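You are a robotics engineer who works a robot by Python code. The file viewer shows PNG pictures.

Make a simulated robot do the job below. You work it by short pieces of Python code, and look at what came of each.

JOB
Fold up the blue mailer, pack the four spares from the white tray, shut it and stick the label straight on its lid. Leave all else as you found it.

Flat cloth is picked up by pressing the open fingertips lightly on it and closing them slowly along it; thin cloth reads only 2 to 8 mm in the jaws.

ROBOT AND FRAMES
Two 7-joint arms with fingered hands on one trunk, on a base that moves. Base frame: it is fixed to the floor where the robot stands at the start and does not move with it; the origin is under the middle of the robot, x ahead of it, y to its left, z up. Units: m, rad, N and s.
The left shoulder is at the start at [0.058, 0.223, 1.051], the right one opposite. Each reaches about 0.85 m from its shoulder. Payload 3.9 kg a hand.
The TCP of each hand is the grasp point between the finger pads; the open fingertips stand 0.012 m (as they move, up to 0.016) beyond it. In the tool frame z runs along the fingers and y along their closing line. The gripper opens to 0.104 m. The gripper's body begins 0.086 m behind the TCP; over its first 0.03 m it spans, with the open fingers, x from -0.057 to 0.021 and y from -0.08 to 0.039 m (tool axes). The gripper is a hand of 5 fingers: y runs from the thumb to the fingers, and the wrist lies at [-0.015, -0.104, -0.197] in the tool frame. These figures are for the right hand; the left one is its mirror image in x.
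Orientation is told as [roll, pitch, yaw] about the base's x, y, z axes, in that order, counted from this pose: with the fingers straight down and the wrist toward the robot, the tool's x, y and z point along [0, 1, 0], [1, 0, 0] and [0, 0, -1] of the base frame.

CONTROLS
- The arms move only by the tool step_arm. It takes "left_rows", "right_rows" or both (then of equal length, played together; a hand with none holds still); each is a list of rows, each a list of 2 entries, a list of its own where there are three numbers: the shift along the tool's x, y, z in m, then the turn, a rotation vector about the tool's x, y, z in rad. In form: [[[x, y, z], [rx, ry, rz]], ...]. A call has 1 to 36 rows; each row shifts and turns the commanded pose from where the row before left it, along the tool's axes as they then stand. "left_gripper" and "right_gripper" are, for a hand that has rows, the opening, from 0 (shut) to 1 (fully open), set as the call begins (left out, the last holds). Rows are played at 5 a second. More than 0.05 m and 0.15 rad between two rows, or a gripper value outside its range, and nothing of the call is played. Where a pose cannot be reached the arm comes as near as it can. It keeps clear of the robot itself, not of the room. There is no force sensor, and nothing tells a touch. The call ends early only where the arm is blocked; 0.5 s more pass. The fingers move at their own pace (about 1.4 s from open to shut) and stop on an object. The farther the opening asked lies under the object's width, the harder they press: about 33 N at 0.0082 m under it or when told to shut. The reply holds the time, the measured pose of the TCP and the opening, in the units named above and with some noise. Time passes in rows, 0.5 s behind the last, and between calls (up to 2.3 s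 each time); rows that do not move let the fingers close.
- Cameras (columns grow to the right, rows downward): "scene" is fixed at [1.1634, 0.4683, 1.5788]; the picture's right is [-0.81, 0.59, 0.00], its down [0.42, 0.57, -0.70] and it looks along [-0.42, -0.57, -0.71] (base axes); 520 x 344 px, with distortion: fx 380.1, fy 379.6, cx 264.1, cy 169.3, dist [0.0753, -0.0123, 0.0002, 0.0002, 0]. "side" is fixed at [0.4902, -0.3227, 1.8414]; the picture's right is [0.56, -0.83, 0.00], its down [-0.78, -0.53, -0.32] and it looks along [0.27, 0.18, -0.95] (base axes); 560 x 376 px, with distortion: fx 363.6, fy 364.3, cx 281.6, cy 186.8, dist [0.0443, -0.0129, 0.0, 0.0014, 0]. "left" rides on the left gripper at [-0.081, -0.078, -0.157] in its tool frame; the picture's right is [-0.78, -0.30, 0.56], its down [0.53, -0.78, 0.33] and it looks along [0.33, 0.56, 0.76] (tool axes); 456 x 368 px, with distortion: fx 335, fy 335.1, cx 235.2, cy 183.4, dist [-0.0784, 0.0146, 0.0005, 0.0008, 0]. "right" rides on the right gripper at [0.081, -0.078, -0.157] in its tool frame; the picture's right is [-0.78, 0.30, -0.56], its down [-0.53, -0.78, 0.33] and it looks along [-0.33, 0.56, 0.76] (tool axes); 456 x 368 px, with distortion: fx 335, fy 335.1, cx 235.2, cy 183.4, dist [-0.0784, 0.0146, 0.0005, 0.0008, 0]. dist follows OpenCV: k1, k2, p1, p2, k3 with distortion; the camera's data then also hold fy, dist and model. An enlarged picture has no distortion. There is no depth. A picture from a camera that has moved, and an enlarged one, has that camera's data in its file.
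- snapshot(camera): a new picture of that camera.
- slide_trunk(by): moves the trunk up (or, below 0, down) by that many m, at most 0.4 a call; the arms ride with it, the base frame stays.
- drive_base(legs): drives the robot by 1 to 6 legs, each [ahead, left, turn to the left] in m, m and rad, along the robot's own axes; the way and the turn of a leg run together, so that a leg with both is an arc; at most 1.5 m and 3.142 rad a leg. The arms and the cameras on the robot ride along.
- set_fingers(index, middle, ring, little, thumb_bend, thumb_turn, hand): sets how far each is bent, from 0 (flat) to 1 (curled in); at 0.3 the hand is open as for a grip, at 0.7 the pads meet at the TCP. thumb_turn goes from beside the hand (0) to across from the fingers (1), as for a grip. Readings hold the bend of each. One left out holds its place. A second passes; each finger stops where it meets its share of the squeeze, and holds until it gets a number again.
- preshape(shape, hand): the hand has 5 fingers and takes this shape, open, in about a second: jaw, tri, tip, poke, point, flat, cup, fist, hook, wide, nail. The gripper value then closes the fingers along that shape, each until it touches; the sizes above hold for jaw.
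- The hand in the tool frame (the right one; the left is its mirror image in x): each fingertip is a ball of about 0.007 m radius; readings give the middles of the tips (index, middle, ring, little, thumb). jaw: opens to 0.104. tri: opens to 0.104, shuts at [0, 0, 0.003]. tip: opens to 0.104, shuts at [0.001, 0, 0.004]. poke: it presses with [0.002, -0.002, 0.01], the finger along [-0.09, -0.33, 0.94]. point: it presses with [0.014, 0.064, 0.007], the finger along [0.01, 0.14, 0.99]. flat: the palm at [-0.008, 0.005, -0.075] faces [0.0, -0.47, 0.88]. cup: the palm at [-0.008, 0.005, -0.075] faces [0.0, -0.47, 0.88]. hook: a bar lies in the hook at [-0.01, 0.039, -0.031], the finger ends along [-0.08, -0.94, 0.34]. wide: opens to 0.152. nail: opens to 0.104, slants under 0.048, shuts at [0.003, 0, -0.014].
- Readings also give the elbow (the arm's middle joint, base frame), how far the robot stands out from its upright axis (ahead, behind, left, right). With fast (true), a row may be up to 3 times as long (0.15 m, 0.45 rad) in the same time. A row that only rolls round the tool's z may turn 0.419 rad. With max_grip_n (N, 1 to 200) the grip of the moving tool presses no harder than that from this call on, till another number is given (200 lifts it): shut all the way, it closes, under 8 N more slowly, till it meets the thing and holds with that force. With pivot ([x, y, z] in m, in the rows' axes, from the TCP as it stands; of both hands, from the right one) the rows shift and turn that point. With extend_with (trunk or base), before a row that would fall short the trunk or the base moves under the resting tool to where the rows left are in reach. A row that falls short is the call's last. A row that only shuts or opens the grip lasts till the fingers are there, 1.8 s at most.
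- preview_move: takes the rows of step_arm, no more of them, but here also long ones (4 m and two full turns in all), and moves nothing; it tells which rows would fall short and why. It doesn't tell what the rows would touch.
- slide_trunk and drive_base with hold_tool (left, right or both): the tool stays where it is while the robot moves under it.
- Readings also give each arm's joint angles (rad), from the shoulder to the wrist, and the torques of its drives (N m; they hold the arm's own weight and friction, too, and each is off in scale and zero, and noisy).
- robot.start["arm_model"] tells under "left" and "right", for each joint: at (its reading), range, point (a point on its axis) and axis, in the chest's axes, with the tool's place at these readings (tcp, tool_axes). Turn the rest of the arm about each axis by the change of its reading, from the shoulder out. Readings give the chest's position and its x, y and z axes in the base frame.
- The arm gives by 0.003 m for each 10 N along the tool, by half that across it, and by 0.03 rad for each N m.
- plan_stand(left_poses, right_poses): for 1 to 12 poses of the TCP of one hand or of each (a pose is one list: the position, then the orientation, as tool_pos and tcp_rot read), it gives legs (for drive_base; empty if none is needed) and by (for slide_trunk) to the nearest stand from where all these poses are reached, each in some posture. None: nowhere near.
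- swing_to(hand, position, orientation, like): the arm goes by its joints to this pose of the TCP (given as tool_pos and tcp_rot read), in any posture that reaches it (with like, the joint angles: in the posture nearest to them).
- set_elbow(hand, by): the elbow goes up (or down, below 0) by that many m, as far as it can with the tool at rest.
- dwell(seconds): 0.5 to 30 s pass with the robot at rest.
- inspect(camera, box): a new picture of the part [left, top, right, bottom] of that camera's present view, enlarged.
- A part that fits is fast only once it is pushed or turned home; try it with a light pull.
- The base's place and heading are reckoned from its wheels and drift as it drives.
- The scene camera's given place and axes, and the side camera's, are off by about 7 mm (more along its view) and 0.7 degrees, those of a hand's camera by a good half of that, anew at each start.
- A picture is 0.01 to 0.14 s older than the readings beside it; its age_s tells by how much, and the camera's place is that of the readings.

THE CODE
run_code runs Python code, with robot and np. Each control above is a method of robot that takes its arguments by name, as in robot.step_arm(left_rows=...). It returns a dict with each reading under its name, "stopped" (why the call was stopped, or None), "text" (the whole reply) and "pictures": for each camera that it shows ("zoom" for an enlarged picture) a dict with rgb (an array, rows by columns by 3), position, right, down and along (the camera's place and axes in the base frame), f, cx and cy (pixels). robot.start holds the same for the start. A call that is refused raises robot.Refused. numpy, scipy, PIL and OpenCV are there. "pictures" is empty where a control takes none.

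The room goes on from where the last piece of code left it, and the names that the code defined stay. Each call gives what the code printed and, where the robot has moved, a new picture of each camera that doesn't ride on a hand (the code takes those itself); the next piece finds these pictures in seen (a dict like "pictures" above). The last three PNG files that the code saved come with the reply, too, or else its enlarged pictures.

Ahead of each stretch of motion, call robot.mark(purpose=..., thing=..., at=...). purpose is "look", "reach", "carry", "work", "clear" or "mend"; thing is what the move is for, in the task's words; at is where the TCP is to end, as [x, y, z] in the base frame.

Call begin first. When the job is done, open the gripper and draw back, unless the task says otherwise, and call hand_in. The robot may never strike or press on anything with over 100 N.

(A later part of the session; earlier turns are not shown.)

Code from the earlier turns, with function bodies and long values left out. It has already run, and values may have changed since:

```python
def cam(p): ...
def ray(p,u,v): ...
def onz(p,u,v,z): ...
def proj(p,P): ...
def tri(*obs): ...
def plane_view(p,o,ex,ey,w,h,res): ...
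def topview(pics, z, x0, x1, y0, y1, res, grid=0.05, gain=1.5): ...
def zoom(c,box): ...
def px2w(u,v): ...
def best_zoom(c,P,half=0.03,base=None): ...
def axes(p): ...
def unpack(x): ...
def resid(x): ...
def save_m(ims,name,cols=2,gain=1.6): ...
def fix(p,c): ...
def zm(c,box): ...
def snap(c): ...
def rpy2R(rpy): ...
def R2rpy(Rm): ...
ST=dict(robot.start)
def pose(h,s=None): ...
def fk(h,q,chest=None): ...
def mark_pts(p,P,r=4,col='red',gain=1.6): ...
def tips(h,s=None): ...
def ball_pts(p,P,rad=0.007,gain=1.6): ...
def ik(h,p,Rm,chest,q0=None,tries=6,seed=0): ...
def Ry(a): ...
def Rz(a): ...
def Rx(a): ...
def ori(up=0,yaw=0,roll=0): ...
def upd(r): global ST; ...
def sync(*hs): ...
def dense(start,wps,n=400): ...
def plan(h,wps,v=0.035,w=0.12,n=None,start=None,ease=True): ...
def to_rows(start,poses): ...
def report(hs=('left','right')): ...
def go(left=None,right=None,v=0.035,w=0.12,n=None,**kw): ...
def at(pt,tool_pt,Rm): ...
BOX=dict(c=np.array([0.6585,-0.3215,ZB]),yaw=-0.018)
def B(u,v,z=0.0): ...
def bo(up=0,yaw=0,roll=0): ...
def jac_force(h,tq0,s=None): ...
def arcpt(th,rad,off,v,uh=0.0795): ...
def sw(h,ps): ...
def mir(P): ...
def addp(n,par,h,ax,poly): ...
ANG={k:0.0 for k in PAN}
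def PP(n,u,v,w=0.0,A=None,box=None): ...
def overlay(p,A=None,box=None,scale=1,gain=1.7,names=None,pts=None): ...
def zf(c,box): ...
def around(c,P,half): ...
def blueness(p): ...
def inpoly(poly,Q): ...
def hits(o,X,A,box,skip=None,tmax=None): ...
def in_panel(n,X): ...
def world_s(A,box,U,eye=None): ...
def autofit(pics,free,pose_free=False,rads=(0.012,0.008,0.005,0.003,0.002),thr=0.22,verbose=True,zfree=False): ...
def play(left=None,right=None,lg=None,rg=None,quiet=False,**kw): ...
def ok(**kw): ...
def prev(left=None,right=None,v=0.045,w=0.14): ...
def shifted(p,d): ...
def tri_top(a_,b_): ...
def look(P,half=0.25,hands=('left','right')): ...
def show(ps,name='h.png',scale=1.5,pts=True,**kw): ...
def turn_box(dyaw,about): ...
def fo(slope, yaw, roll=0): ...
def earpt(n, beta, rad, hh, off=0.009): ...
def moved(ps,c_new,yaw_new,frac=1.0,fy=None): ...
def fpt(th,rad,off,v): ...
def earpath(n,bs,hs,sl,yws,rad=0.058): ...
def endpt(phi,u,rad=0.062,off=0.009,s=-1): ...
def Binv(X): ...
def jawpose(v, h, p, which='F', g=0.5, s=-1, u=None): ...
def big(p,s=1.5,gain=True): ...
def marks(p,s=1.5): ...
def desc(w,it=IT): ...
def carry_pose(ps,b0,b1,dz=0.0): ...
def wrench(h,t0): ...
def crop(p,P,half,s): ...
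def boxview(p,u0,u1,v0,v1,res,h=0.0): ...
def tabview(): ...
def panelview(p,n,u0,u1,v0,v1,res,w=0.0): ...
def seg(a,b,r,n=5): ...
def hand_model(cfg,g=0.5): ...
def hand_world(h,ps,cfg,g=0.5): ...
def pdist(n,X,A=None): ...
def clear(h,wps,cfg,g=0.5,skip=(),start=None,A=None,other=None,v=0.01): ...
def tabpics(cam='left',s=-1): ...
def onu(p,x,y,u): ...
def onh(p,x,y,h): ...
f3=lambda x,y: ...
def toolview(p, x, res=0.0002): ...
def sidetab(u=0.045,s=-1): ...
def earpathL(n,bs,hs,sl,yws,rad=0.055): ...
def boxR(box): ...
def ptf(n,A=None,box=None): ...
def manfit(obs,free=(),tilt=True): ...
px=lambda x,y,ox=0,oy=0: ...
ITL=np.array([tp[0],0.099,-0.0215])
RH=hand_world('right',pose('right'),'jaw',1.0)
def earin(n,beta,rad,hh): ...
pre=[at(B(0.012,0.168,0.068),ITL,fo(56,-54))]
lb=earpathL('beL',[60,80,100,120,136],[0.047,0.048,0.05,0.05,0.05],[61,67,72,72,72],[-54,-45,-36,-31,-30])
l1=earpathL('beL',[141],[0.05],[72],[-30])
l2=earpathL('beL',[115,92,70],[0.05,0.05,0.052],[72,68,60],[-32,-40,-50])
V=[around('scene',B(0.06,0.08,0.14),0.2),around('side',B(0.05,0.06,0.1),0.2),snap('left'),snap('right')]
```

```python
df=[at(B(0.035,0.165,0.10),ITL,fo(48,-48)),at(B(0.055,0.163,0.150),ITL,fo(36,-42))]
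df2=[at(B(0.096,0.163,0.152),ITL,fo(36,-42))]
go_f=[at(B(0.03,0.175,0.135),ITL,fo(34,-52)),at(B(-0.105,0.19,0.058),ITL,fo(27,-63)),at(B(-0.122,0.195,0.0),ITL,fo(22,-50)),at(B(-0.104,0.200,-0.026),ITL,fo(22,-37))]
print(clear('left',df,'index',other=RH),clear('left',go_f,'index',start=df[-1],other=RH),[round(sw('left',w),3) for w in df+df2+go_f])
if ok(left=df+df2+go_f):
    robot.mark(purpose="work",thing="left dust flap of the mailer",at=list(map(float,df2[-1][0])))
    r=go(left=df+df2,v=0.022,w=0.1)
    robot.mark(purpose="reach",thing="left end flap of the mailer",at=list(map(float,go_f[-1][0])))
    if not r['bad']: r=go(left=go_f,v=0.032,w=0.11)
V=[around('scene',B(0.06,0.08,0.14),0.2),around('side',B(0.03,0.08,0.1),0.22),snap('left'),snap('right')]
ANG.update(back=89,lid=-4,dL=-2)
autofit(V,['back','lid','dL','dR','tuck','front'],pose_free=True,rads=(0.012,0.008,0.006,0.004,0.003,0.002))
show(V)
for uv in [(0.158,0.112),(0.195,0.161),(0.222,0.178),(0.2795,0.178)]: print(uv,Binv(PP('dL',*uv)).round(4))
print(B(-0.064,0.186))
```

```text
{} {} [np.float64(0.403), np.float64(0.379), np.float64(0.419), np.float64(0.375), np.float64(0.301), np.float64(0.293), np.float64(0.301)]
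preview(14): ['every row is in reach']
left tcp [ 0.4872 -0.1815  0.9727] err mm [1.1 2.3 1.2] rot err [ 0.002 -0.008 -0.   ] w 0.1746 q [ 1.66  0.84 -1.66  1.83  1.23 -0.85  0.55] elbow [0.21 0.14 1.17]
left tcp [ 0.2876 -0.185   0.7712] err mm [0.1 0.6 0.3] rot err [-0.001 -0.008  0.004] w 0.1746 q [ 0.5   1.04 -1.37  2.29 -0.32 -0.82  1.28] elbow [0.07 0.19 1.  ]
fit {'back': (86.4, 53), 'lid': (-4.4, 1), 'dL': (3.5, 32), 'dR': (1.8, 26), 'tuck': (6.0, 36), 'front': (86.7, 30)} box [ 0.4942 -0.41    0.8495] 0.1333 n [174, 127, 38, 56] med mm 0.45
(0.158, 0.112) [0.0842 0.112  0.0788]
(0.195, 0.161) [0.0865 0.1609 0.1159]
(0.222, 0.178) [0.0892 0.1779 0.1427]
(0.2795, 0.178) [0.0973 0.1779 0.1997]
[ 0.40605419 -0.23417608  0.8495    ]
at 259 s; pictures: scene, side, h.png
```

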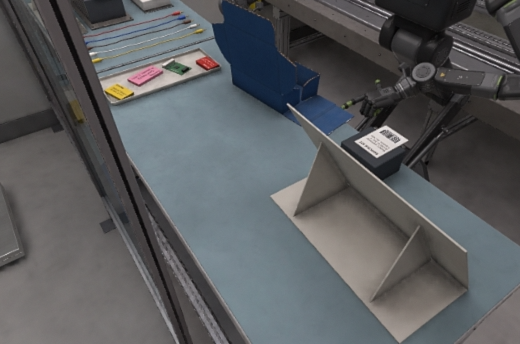

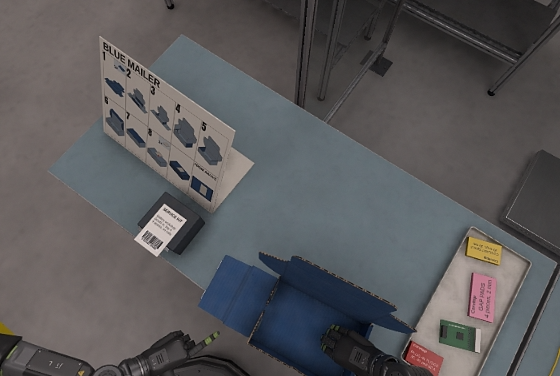

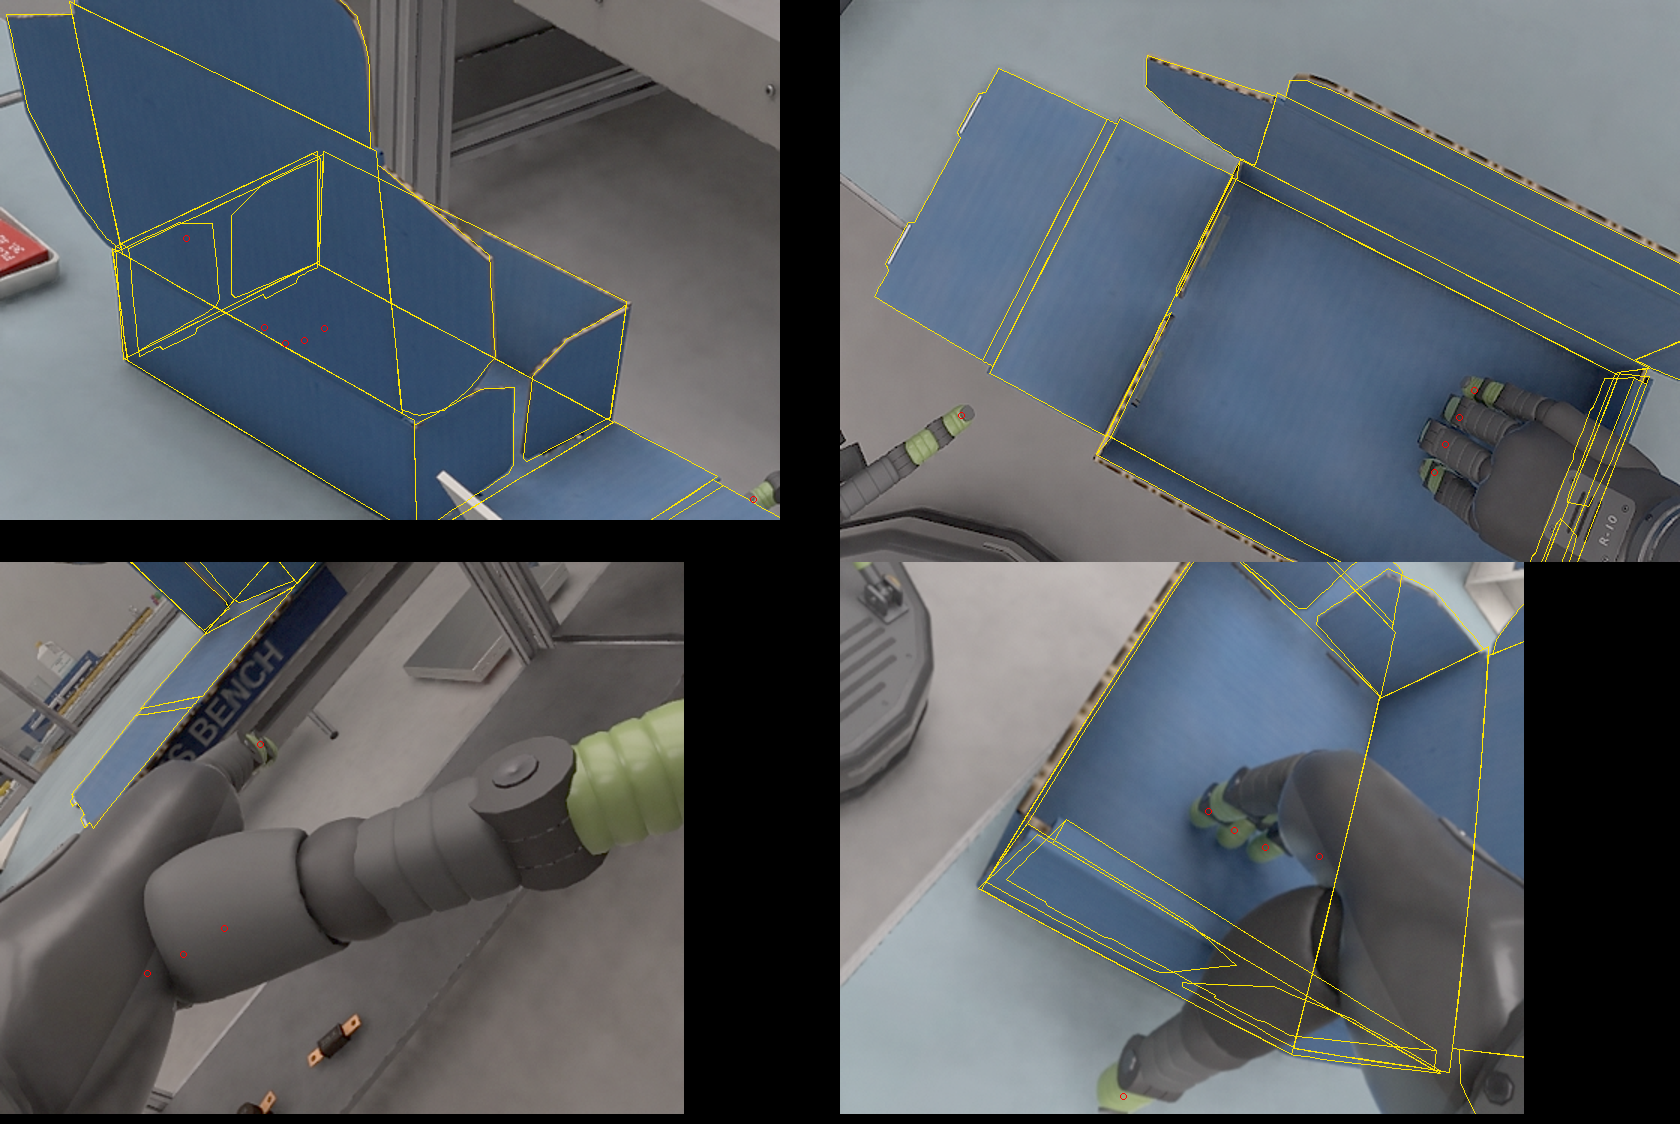

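```python
PH=[0,15,30,45,60,75,88]; UU=[-0.063,-0.061,-0.059,-0.052,-0.040,-0.032,-0.030]; HD=[-36,-37,-42,-51,-62,-72,-78]
wl0=[at(B(-0.065,0.186,-0.026),ITL,fo(22,-36))]
wl=[at(endpt(p,u,s=1),ITL,fo(s_,hd)) for p,u,hd,s_ in zip(PH,UU,HD,[22,22,22,23,24,25,25])]
print([round(sw('left',w),3) for w in wl0+wl],clear('left',wl0,'index'))
for p,w in zip(PH,wl):
    A=dict(ANG); A['outL']=p; X,rr,Nn=hand_world('left',w,'index')
    print(p,[(n,round((pdist(n,X,A)-rr-0.001).min(),4),str(Nn[(pdist(n,X,A)-rr).argmin()])) for n in('outL','inL')])
if ok(left=wl0+wl):
    robot.mark(purpose="work",thing="left end flap of the mailer",at=list(map(float,wl[-1][0])))
    r=go(left=wl0+wl,v=0.018,w=0.08)
V=look(B(0.0,0.12,0.06),0.16)
ANG['outL']=88
autofit(V,['outL','back','front'],pose_free=True,rads=(0.008,0.005,0.003,0.002))
show(V)
```

```text
[np.float64(0.325), np.float64(0.314), np.float64(0.306), np.float64(0.306), np.float64(0.324), np.float64(0.362), np.float64(0.402), np.float64(0.426)] {'outL': ('0.0108', 'tip', '4')}
0 [('outL', np.float64(-0.0042), 'tip'), ('inL', np.float64(0.0162), 'tip')]
15 [('outL', np.float64(-0.0055), 'tip'), ('inL', np.float64(0.0121), 'index')]
30 [('outL', np.float64(-0.0056), 'tip'), ('inL', np.float64(0.007), 'index')]
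45 [('outL', np.float64(-0.0055), 'tip'), ('inL', np.float64(0.0005), 'index')]
60 [('outL', np.float64(-0.0049), 'tip'), ('inL', np.float64(0.0059), 'tip')]
75 [('outL', np.float64(-0.0034), 'tip'), ('inL', np.float64(0.0104), 'tip')]
88 [('outL', np.float64(-0.002), 'tip'), ('inL', np.float64(0.0132), 'tip')]
preview(9): ['every row is in reach']
left tcp [ 0.4159 -0.1955  0.8627] err mm [ 1.8  1.9 -0.5] rot err [-0.005 -0.001  0.007] w 0.1738 q [ 1.42  0.95 -1.77  1.79  2.04 -0.43 -0.81] elbow [0.18 0.17 1.12]
fit {'outL': (86.4, 40), 'back': (86.5, 24), 'front': (86.3, 35)} box [ 0.4958 -0.4099  0.8495] 0.1381 n [79, 55, 64, 33] med mm 0.6
at 263 s; pictures: scene, side, h.png
```

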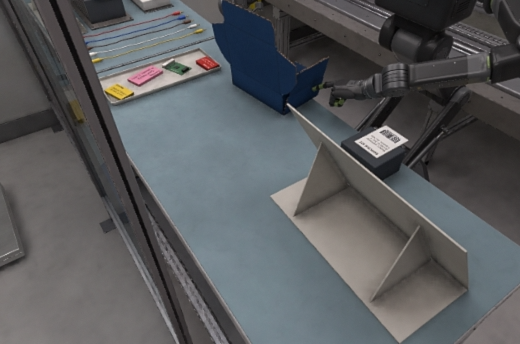

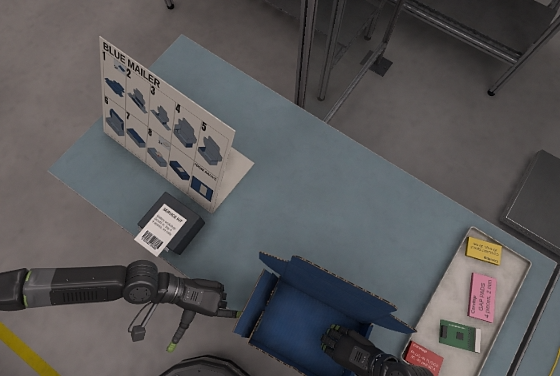

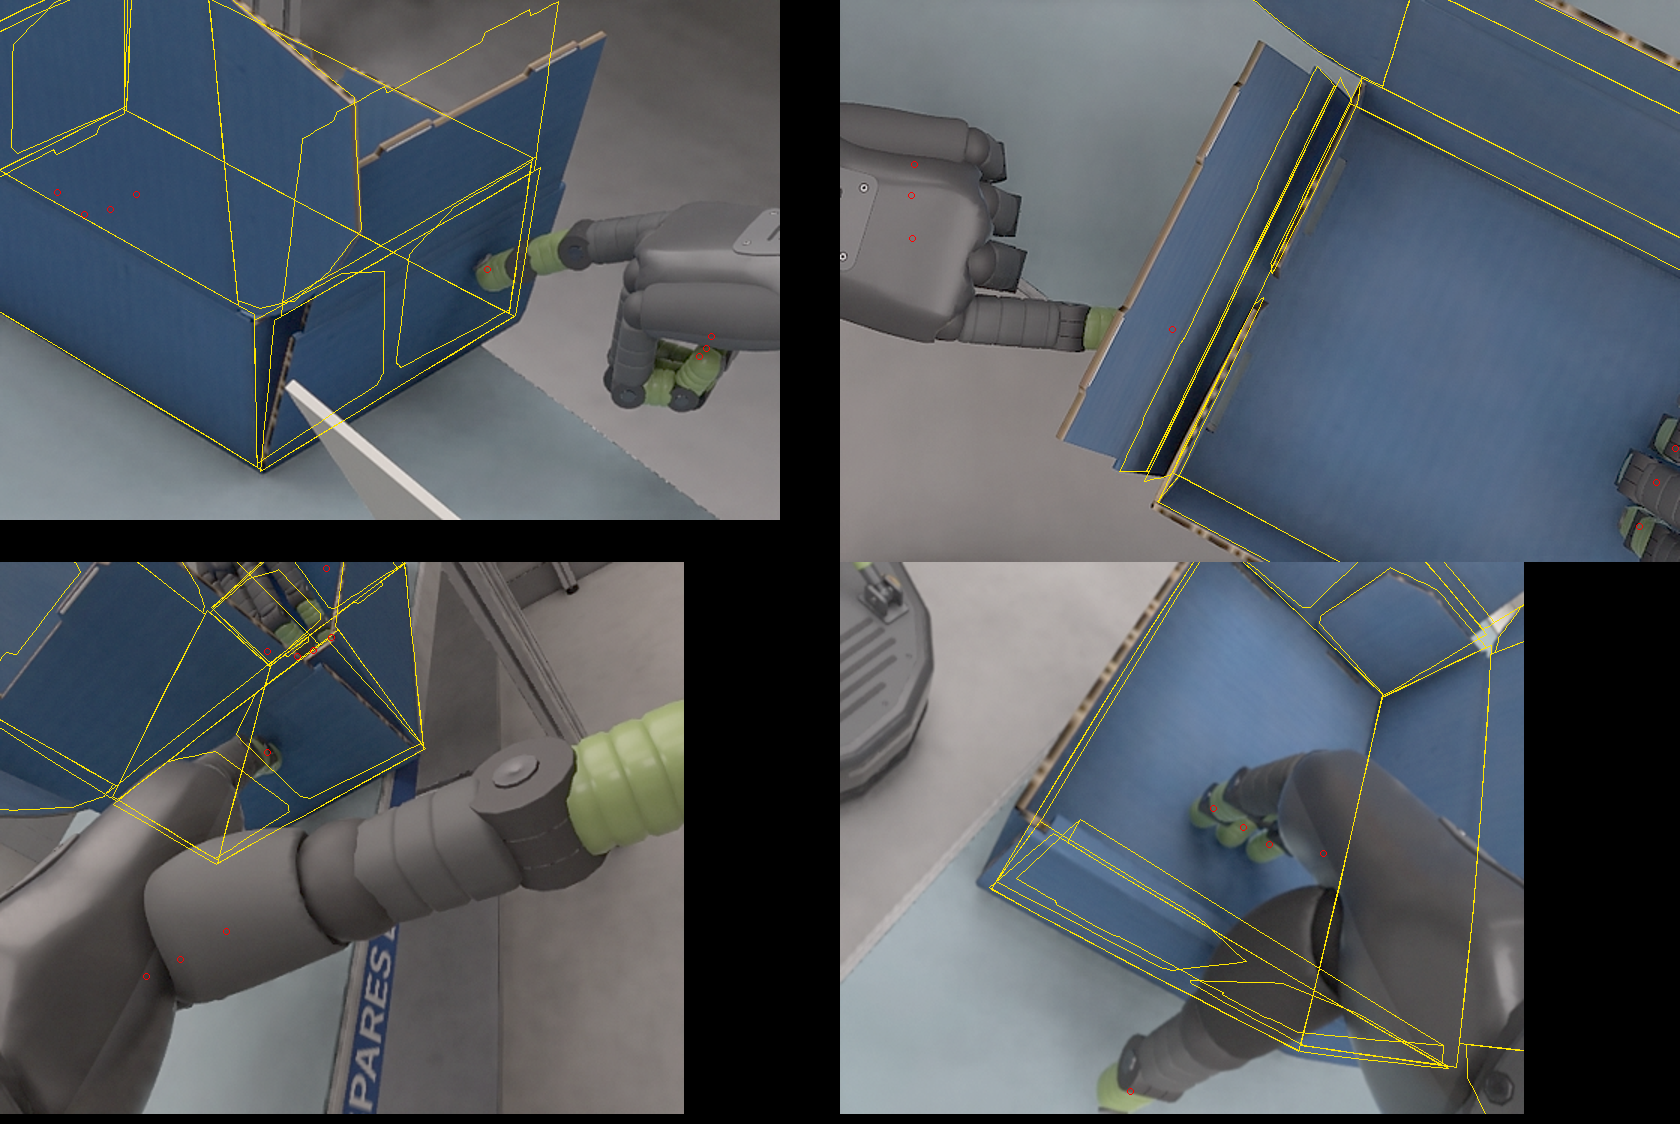

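```python
BOX.update(c=np.array([0.4942,-0.4102,0.8495]),yaw=0.1325)
JL=lambda v,h,p,which='F',g=0.5: jawpose(v,h,p,which,g,s=1,u=-0.008)
w0=[JL(-0.222,0.062,28,'C')]
w1=[JL(-0.150,0.116,38),JL(-0.1325,0.123,41),JL(-0.113,0.125,42),JL(-0.094,0.119,42),JL(-0.134,0.060,41,'T')]
w2=[JL(-0.134,0.057,28,'T'),JL(-0.134,0.055,14,'T'),JL(-0.134,0.053,0,'T')]
print([(w[0]+w[1]@np.array([0.015,-0.104,-0.197])).round(3) for w in w0+w1])
if ok(left=w0+w1+w2):
    robot.mark(purpose="reach",thing="inner panel of the left end wall",at=list(map(float,w0[0][0])))
    r=go(left=w0,v=0.02,w=0.08)
    if not r['bad']:
        r=upd(robot.preshape(shape='tri',hand='left'))
        V=look(B(0.0,0.13,0.06),0.16); ANG['outL']=66
        autofit(V,['outL','feL','beL'],pose_free=False,rads=(0.012,0.008,0.005,0.003,0.002))
        show(V); print(ST['left_bend'],ST['left_fingertips'])
```

```text
[array([ 0.447, -0.007,  1.037]), array([ 0.451, -0.03 ,  1.041]), array([ 0.452, -0.043,  1.036]), array([ 0.455, -0.062,  1.034]), array([ 0.457, -0.081,  1.028]), array([ 0.459, -0.093,  1.015])]
preview(12): ['every row is in reach']
left tcp [ 0.4577 -0.1892  0.9115] err mm [0.8 2.  0. ] rot err [-0.    -0.001  0.001] w 0.1742 q [ 1.24  0.87 -1.42  1.48  2.47 -0.83 -1.38] elbow [0.19 0.15 1.09]
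fit {'outL': (68.2, 81), 'feL': (92.4, 9), 'beL': (92.1, 8)} box [ 0.4942 -0.4102  0.8495] 0.1325 n [98, 77, 110, 57] med mm 0.6
[0.3, 0.32, 0.96, 0.97, 0.34, 0.93] [[-0.0062, 0.0601, 0.0018], [0.0096, 0.0558, 0.004], [0.0251, -0.0077, -0.056], [0.0374, -0.0092, -0.0628], [-0.0089, -0.0611, 0.0005]]
at 266 s; pictures: scene, side, h.png
```

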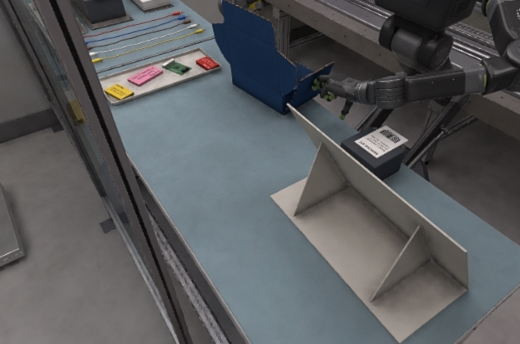

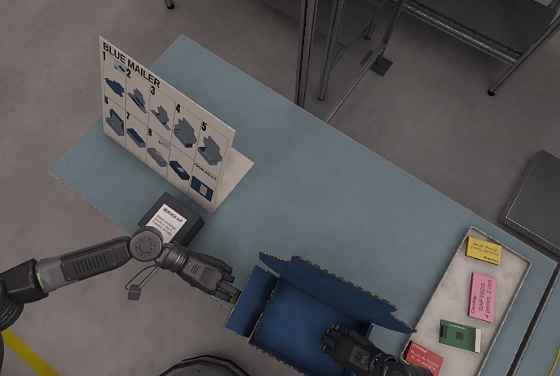

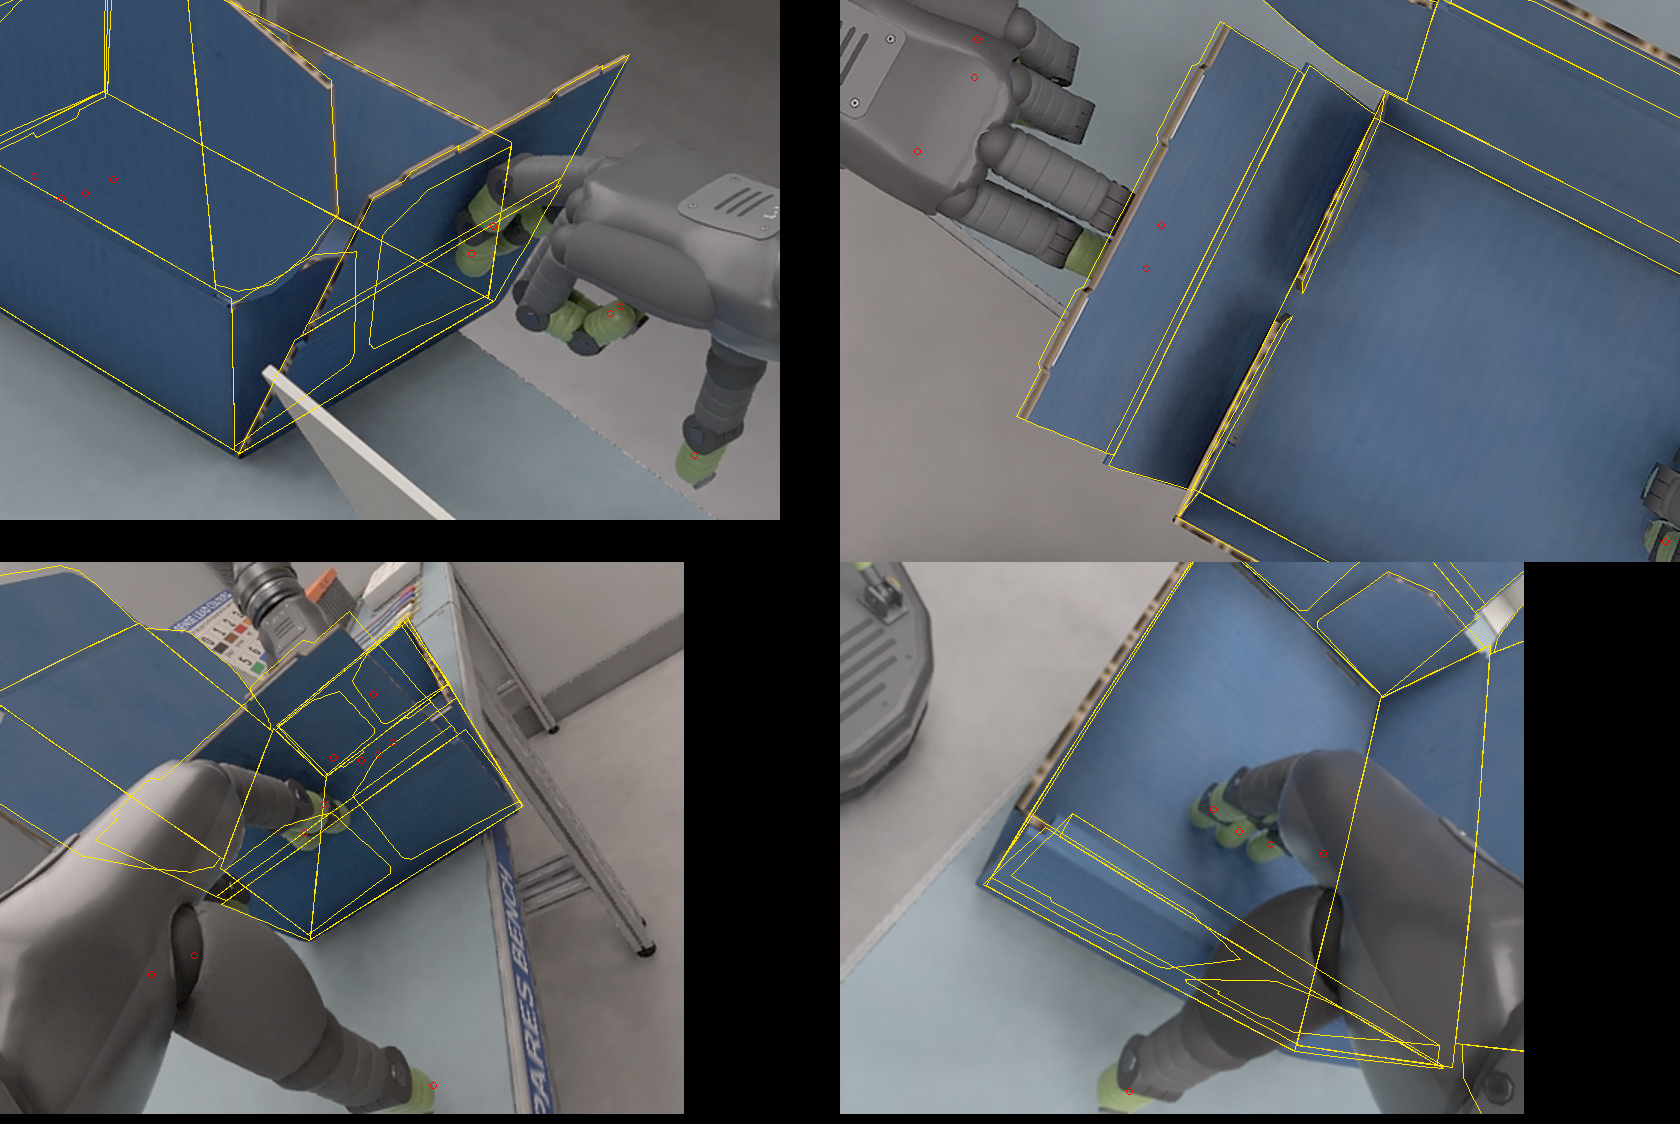

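```python
robot.mark(purpose="work",thing="inner panel of the left end wall",at=list(map(float,w2[-1][0])))
r=go(left=w1+w2,v=0.015,w=0.08,lg=0.5)
V=look(B(0.0,0.10,0.05),0.15); ANG.update(outL=88,brL=62,inL=62)
autofit(V,['outL','inL','back','front'],pose_free=True,rads=(0.008,0.005,0.003,0.002))
show(V); print(ST['left_fingertips'],Binv(pose('left')[0]))
```

```text
left tcp [ 0.4744 -0.3127  0.908 ] err mm [ 1.3 -0.6  1.5] rot err [-0.003 -0.005  0.   ] w 0.0528 q [ 1.58  0.43 -1.7   1.37  1.94 -0.86 -0.64] elbow [0.29 0.03 1.15]
fit {'outL': (92.0, 45), 'inL': (64.3, 26), 'back': (86.2, 23), 'front': (86.9, 10)} box [ 0.4942 -0.4088  0.8495] 0.1316 n [111, 28, 64, 50] med mm 0.41
[[-0.009, 0.0335, 0.0041], [0.0083, 0.0327, 0.0043], [0.025, -0.0075, -0.0546], [0.0355, -0.0075, -0.0617], [0.0002, -0.0338, 0.0028]] [-0.00698854  0.09788401  0.0585    ]
at 271 s; pictures: scene, side, h.png
```

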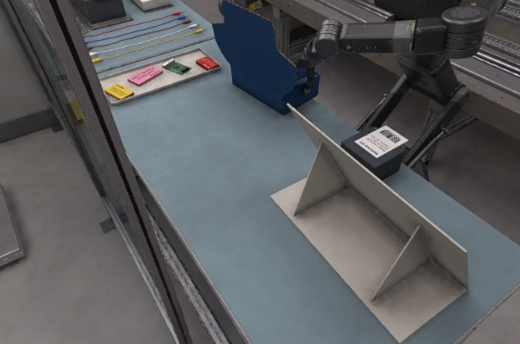

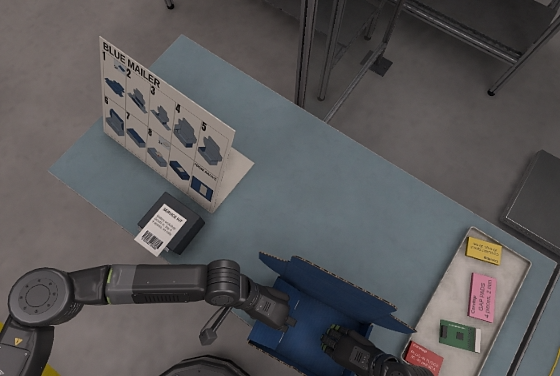

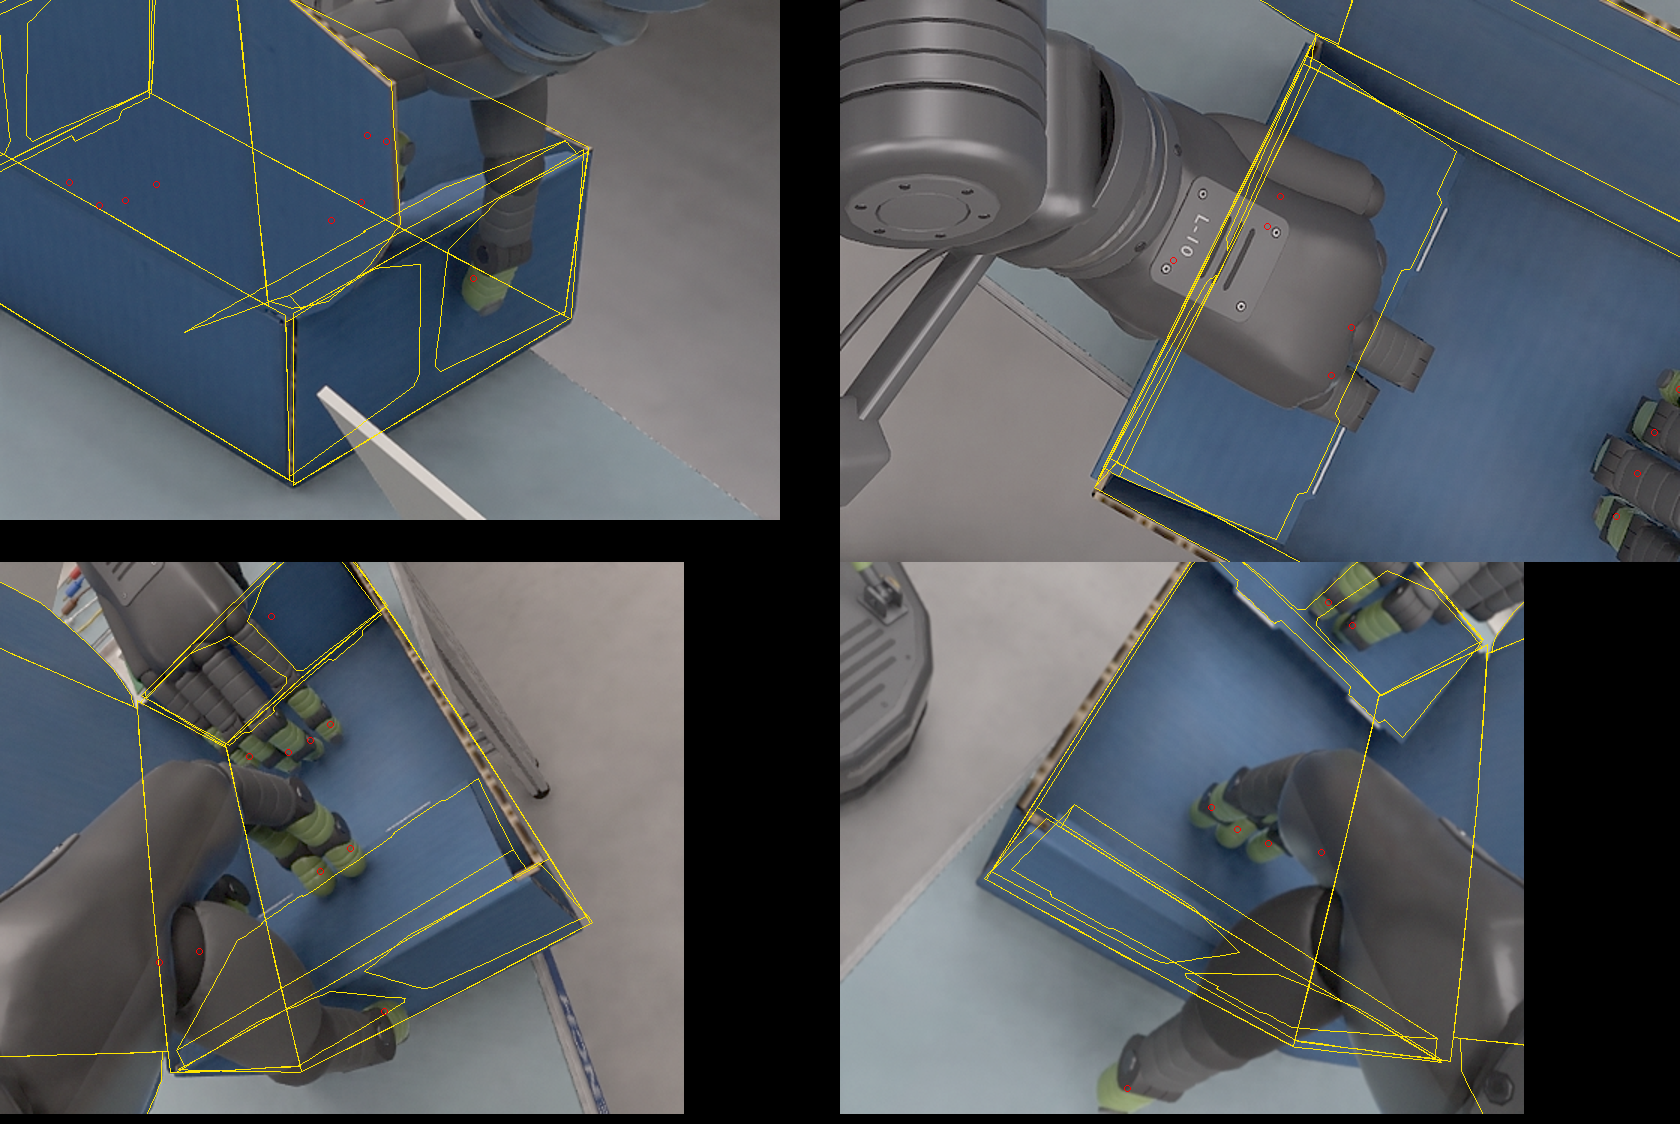

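```python
p1=JL(-0.1335,0.052,0,'T',g=0.37); p2=JL(-0.1335,0.051,0,'T',g=0.25); p3=JL(-0.1175,0.055,0,'C'); p4=JL(-0.121,0.055,0,'C')
robot.mark(purpose="work",thing="inner panel of the left end wall",at=list(map(float,p4[0])))
r=play(left=[p1,p2],lg=0.25,max_grip_n=35)
r=play(left=[p3,p4,p4,p4,p4,p4,p4],lg=0.0,max_grip_n=35)
R0,TR=tabpics('right',1); tl0=np.array(ST['left_joint torques']); print(ST['left_fingertips'],Binv(pose('left')[0]))
save_m([TR[0],sidetab(0.045,1),big(snap('left'),1.6),sidetab(-0.042,1)],'h.png',2,1)
```

```text
left tcp [ 0.4722 -0.2981  0.905 ] err mm [0.7 0.2 0.5] rot err [-0.004 -0.004  0.001] w 0.0389 q [ 1.57  0.46 -1.7   1.39  1.94 -0.86 -0.66] elbow [0.28 0.04 1.15]
left tcp [ 0.4713 -0.2904  0.9041] err mm [ 0.9 -0.5 -0.4] rot err [-0.002 -0.001  0.001] w 0.0343 q [ 1.57  0.48 -1.69  1.41  1.94 -0.87 -0.67] elbow [0.28 0.05 1.14]
[[-0.0086, 0.0258, 0.0037], [0.0082, 0.0269, 0.0042], [0.0249, -0.0063, -0.0578], [0.0358, -0.0079, -0.064], [-0.0005, -0.0179, 0.0012]] [-0.00713569  0.12039797  0.0546    ]
at 274 s; pictures: scene, side, h.png
```

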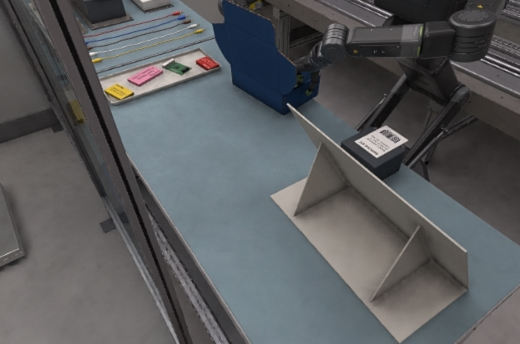

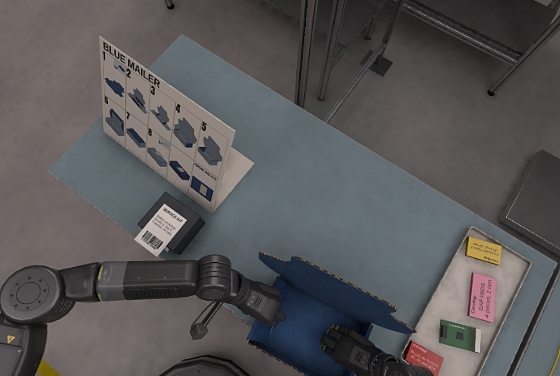

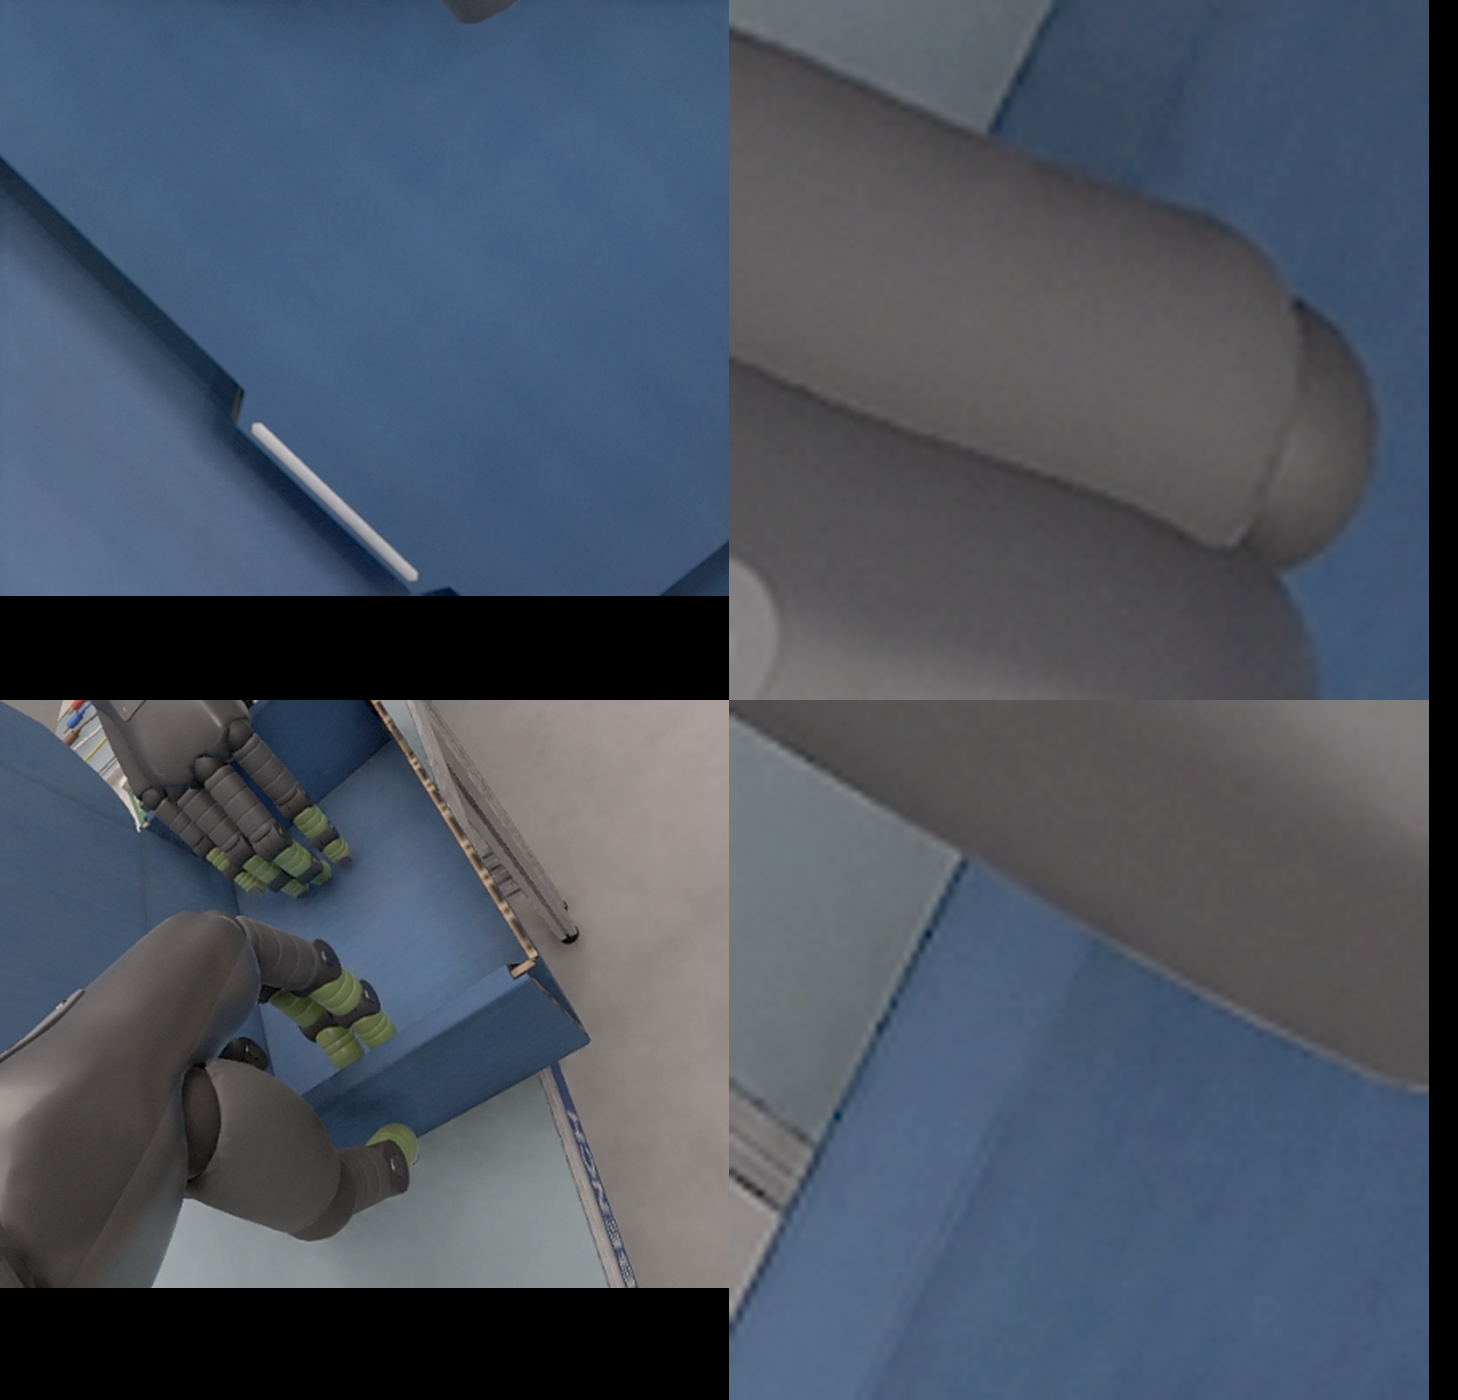

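```python
r=play(left=[p4]*5,lg=0.0,max_grip_n=40)
print(ST['left_fingertips'],ST['left_bend'],Binv(pose('left')[0]),wrench('left',tl0).round(1))
R0,TR=tabpics('right',1)
save_m([TR[0],big(R0,1.6),big(snap('left'),1.6),big(around('side',B(0,0.11,0.04),0.1),1.3)],'h.png',2,1)
```

```text
left tcp [ 0.471  -0.29    0.9039] err mm [ 0.6 -0.1 -0.6] rot err [-0.002 -0.001  0.001] w 0.0312 q [ 1.57  0.48 -1.69  1.41  1.94 -0.87 -0.67] elbow [0.28 0.05 1.14]
[[-0.0082, 0.0243, 0.0043], [0.0094, 0.0244, 0.0046], [0.0249, -0.0063, -0.0578], [0.0358, -0.0079, -0.064], [-0.0006, -0.0169, 0.0011]] [0.57, 0.57, 0.97, 0.98, 0.6, 1.0] [-0.00738061  0.12083387  0.0544    ] [ 1.8 -1.6 -1.1]
at 278 s; pictures: scene, side, h.png
```

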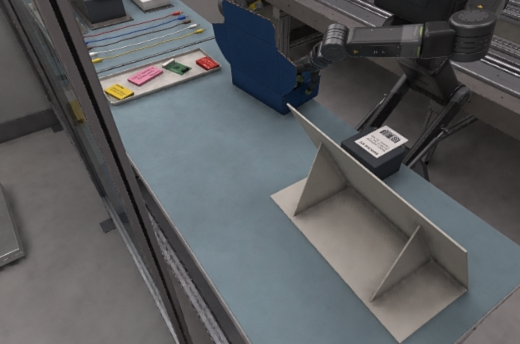

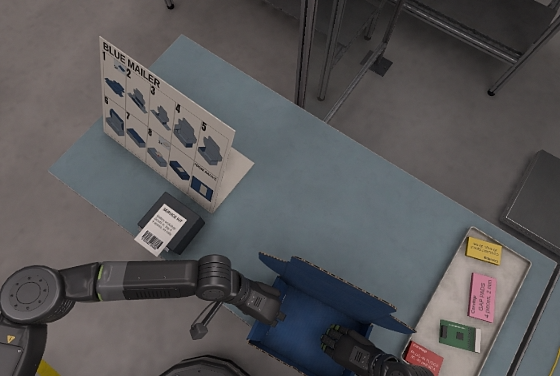

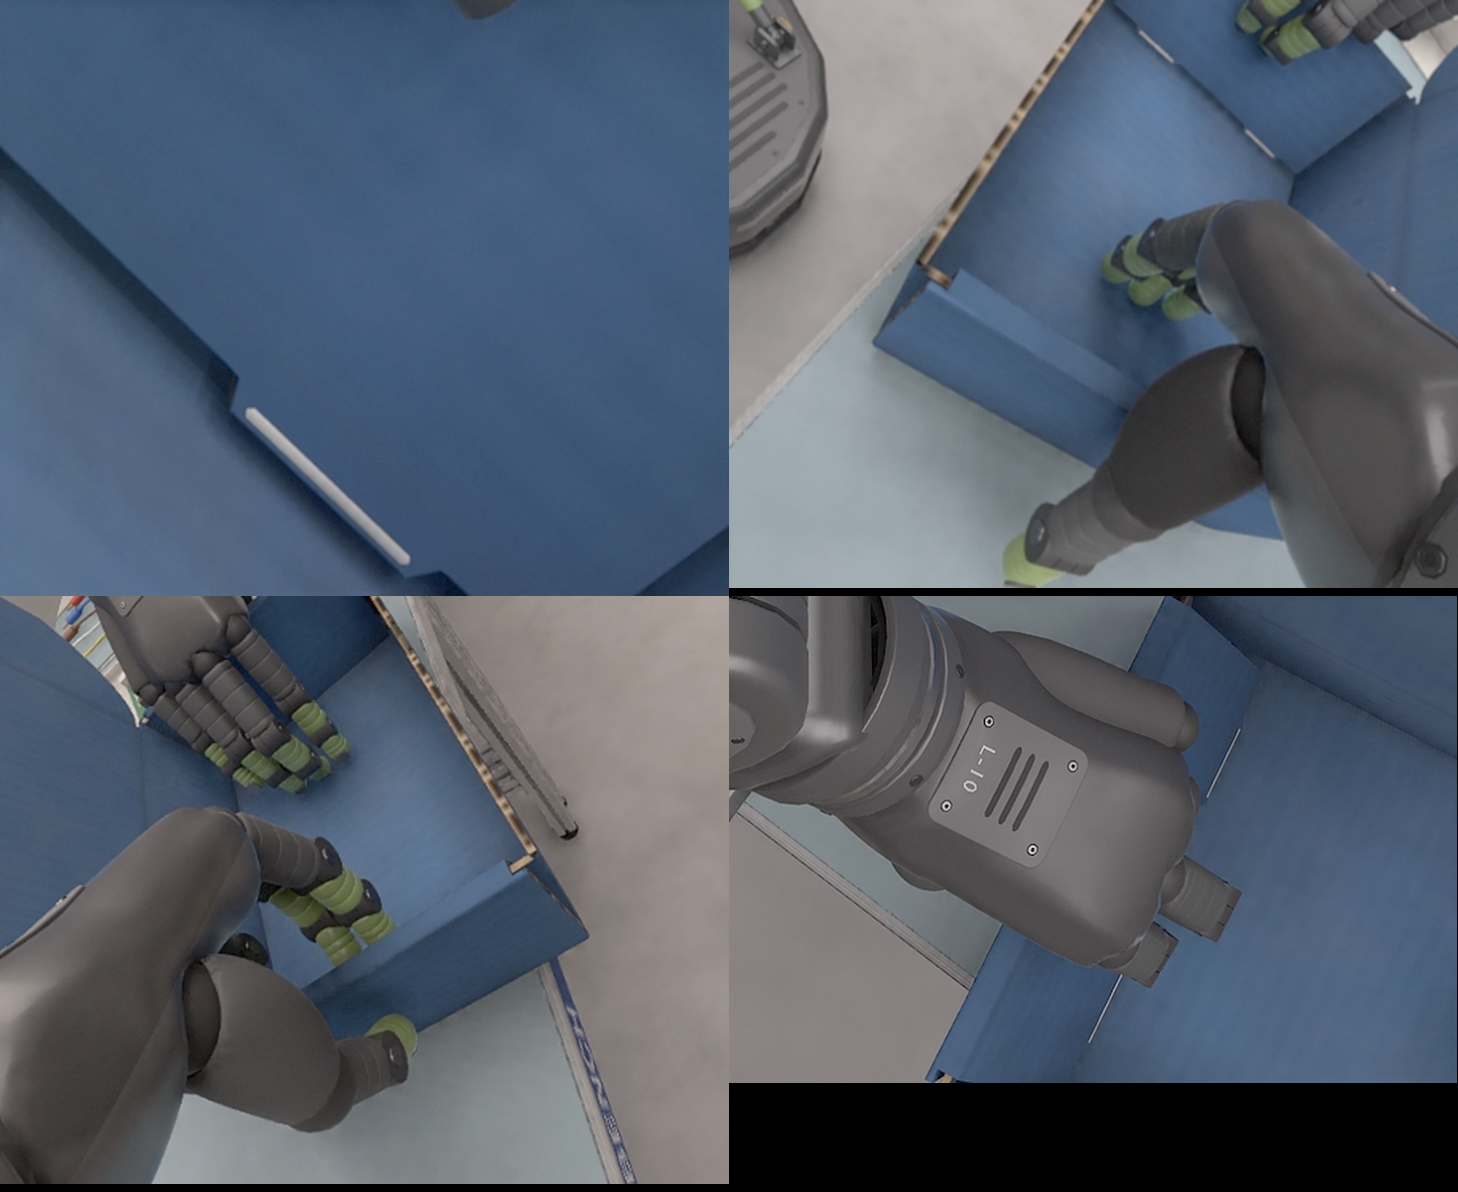

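```python
V=look(B(0.0,0.11,0.05),0.12); ANG.update(outL=85,brL=80,inL=78)
autofit(V,['outL','inL','brL'],pose_free=False,rads=(0.008,0.005,0.003,0.002))
Zl=zm('left',[285,130,385,230]); Zc=around('scene',B(0.07,0.12,0.05),0.05)
save_m([overlay(V[0],scale=1.5),overlay(V[1],scale=1.4),big(Zl,1.6),big(Zc,1.5),big(zm('right',[330,10,450,130]),1.6),overlay(V[3],scale=1.5)],'h.png',2,1)
print(Binv(PP('inL',0.042,0.2814)))
```

```text
fit {'outL': (90.9, 27), 'inL': (74.7, 19), 'brL': (117.2, 9)} box [ 0.4942 -0.4088  0.8495] 0.1316 n [66, 13, 30, 53] med mm 0.7
[ 0.042       0.13277436 -0.00134064]
at 279 s; pictures: h.png
```

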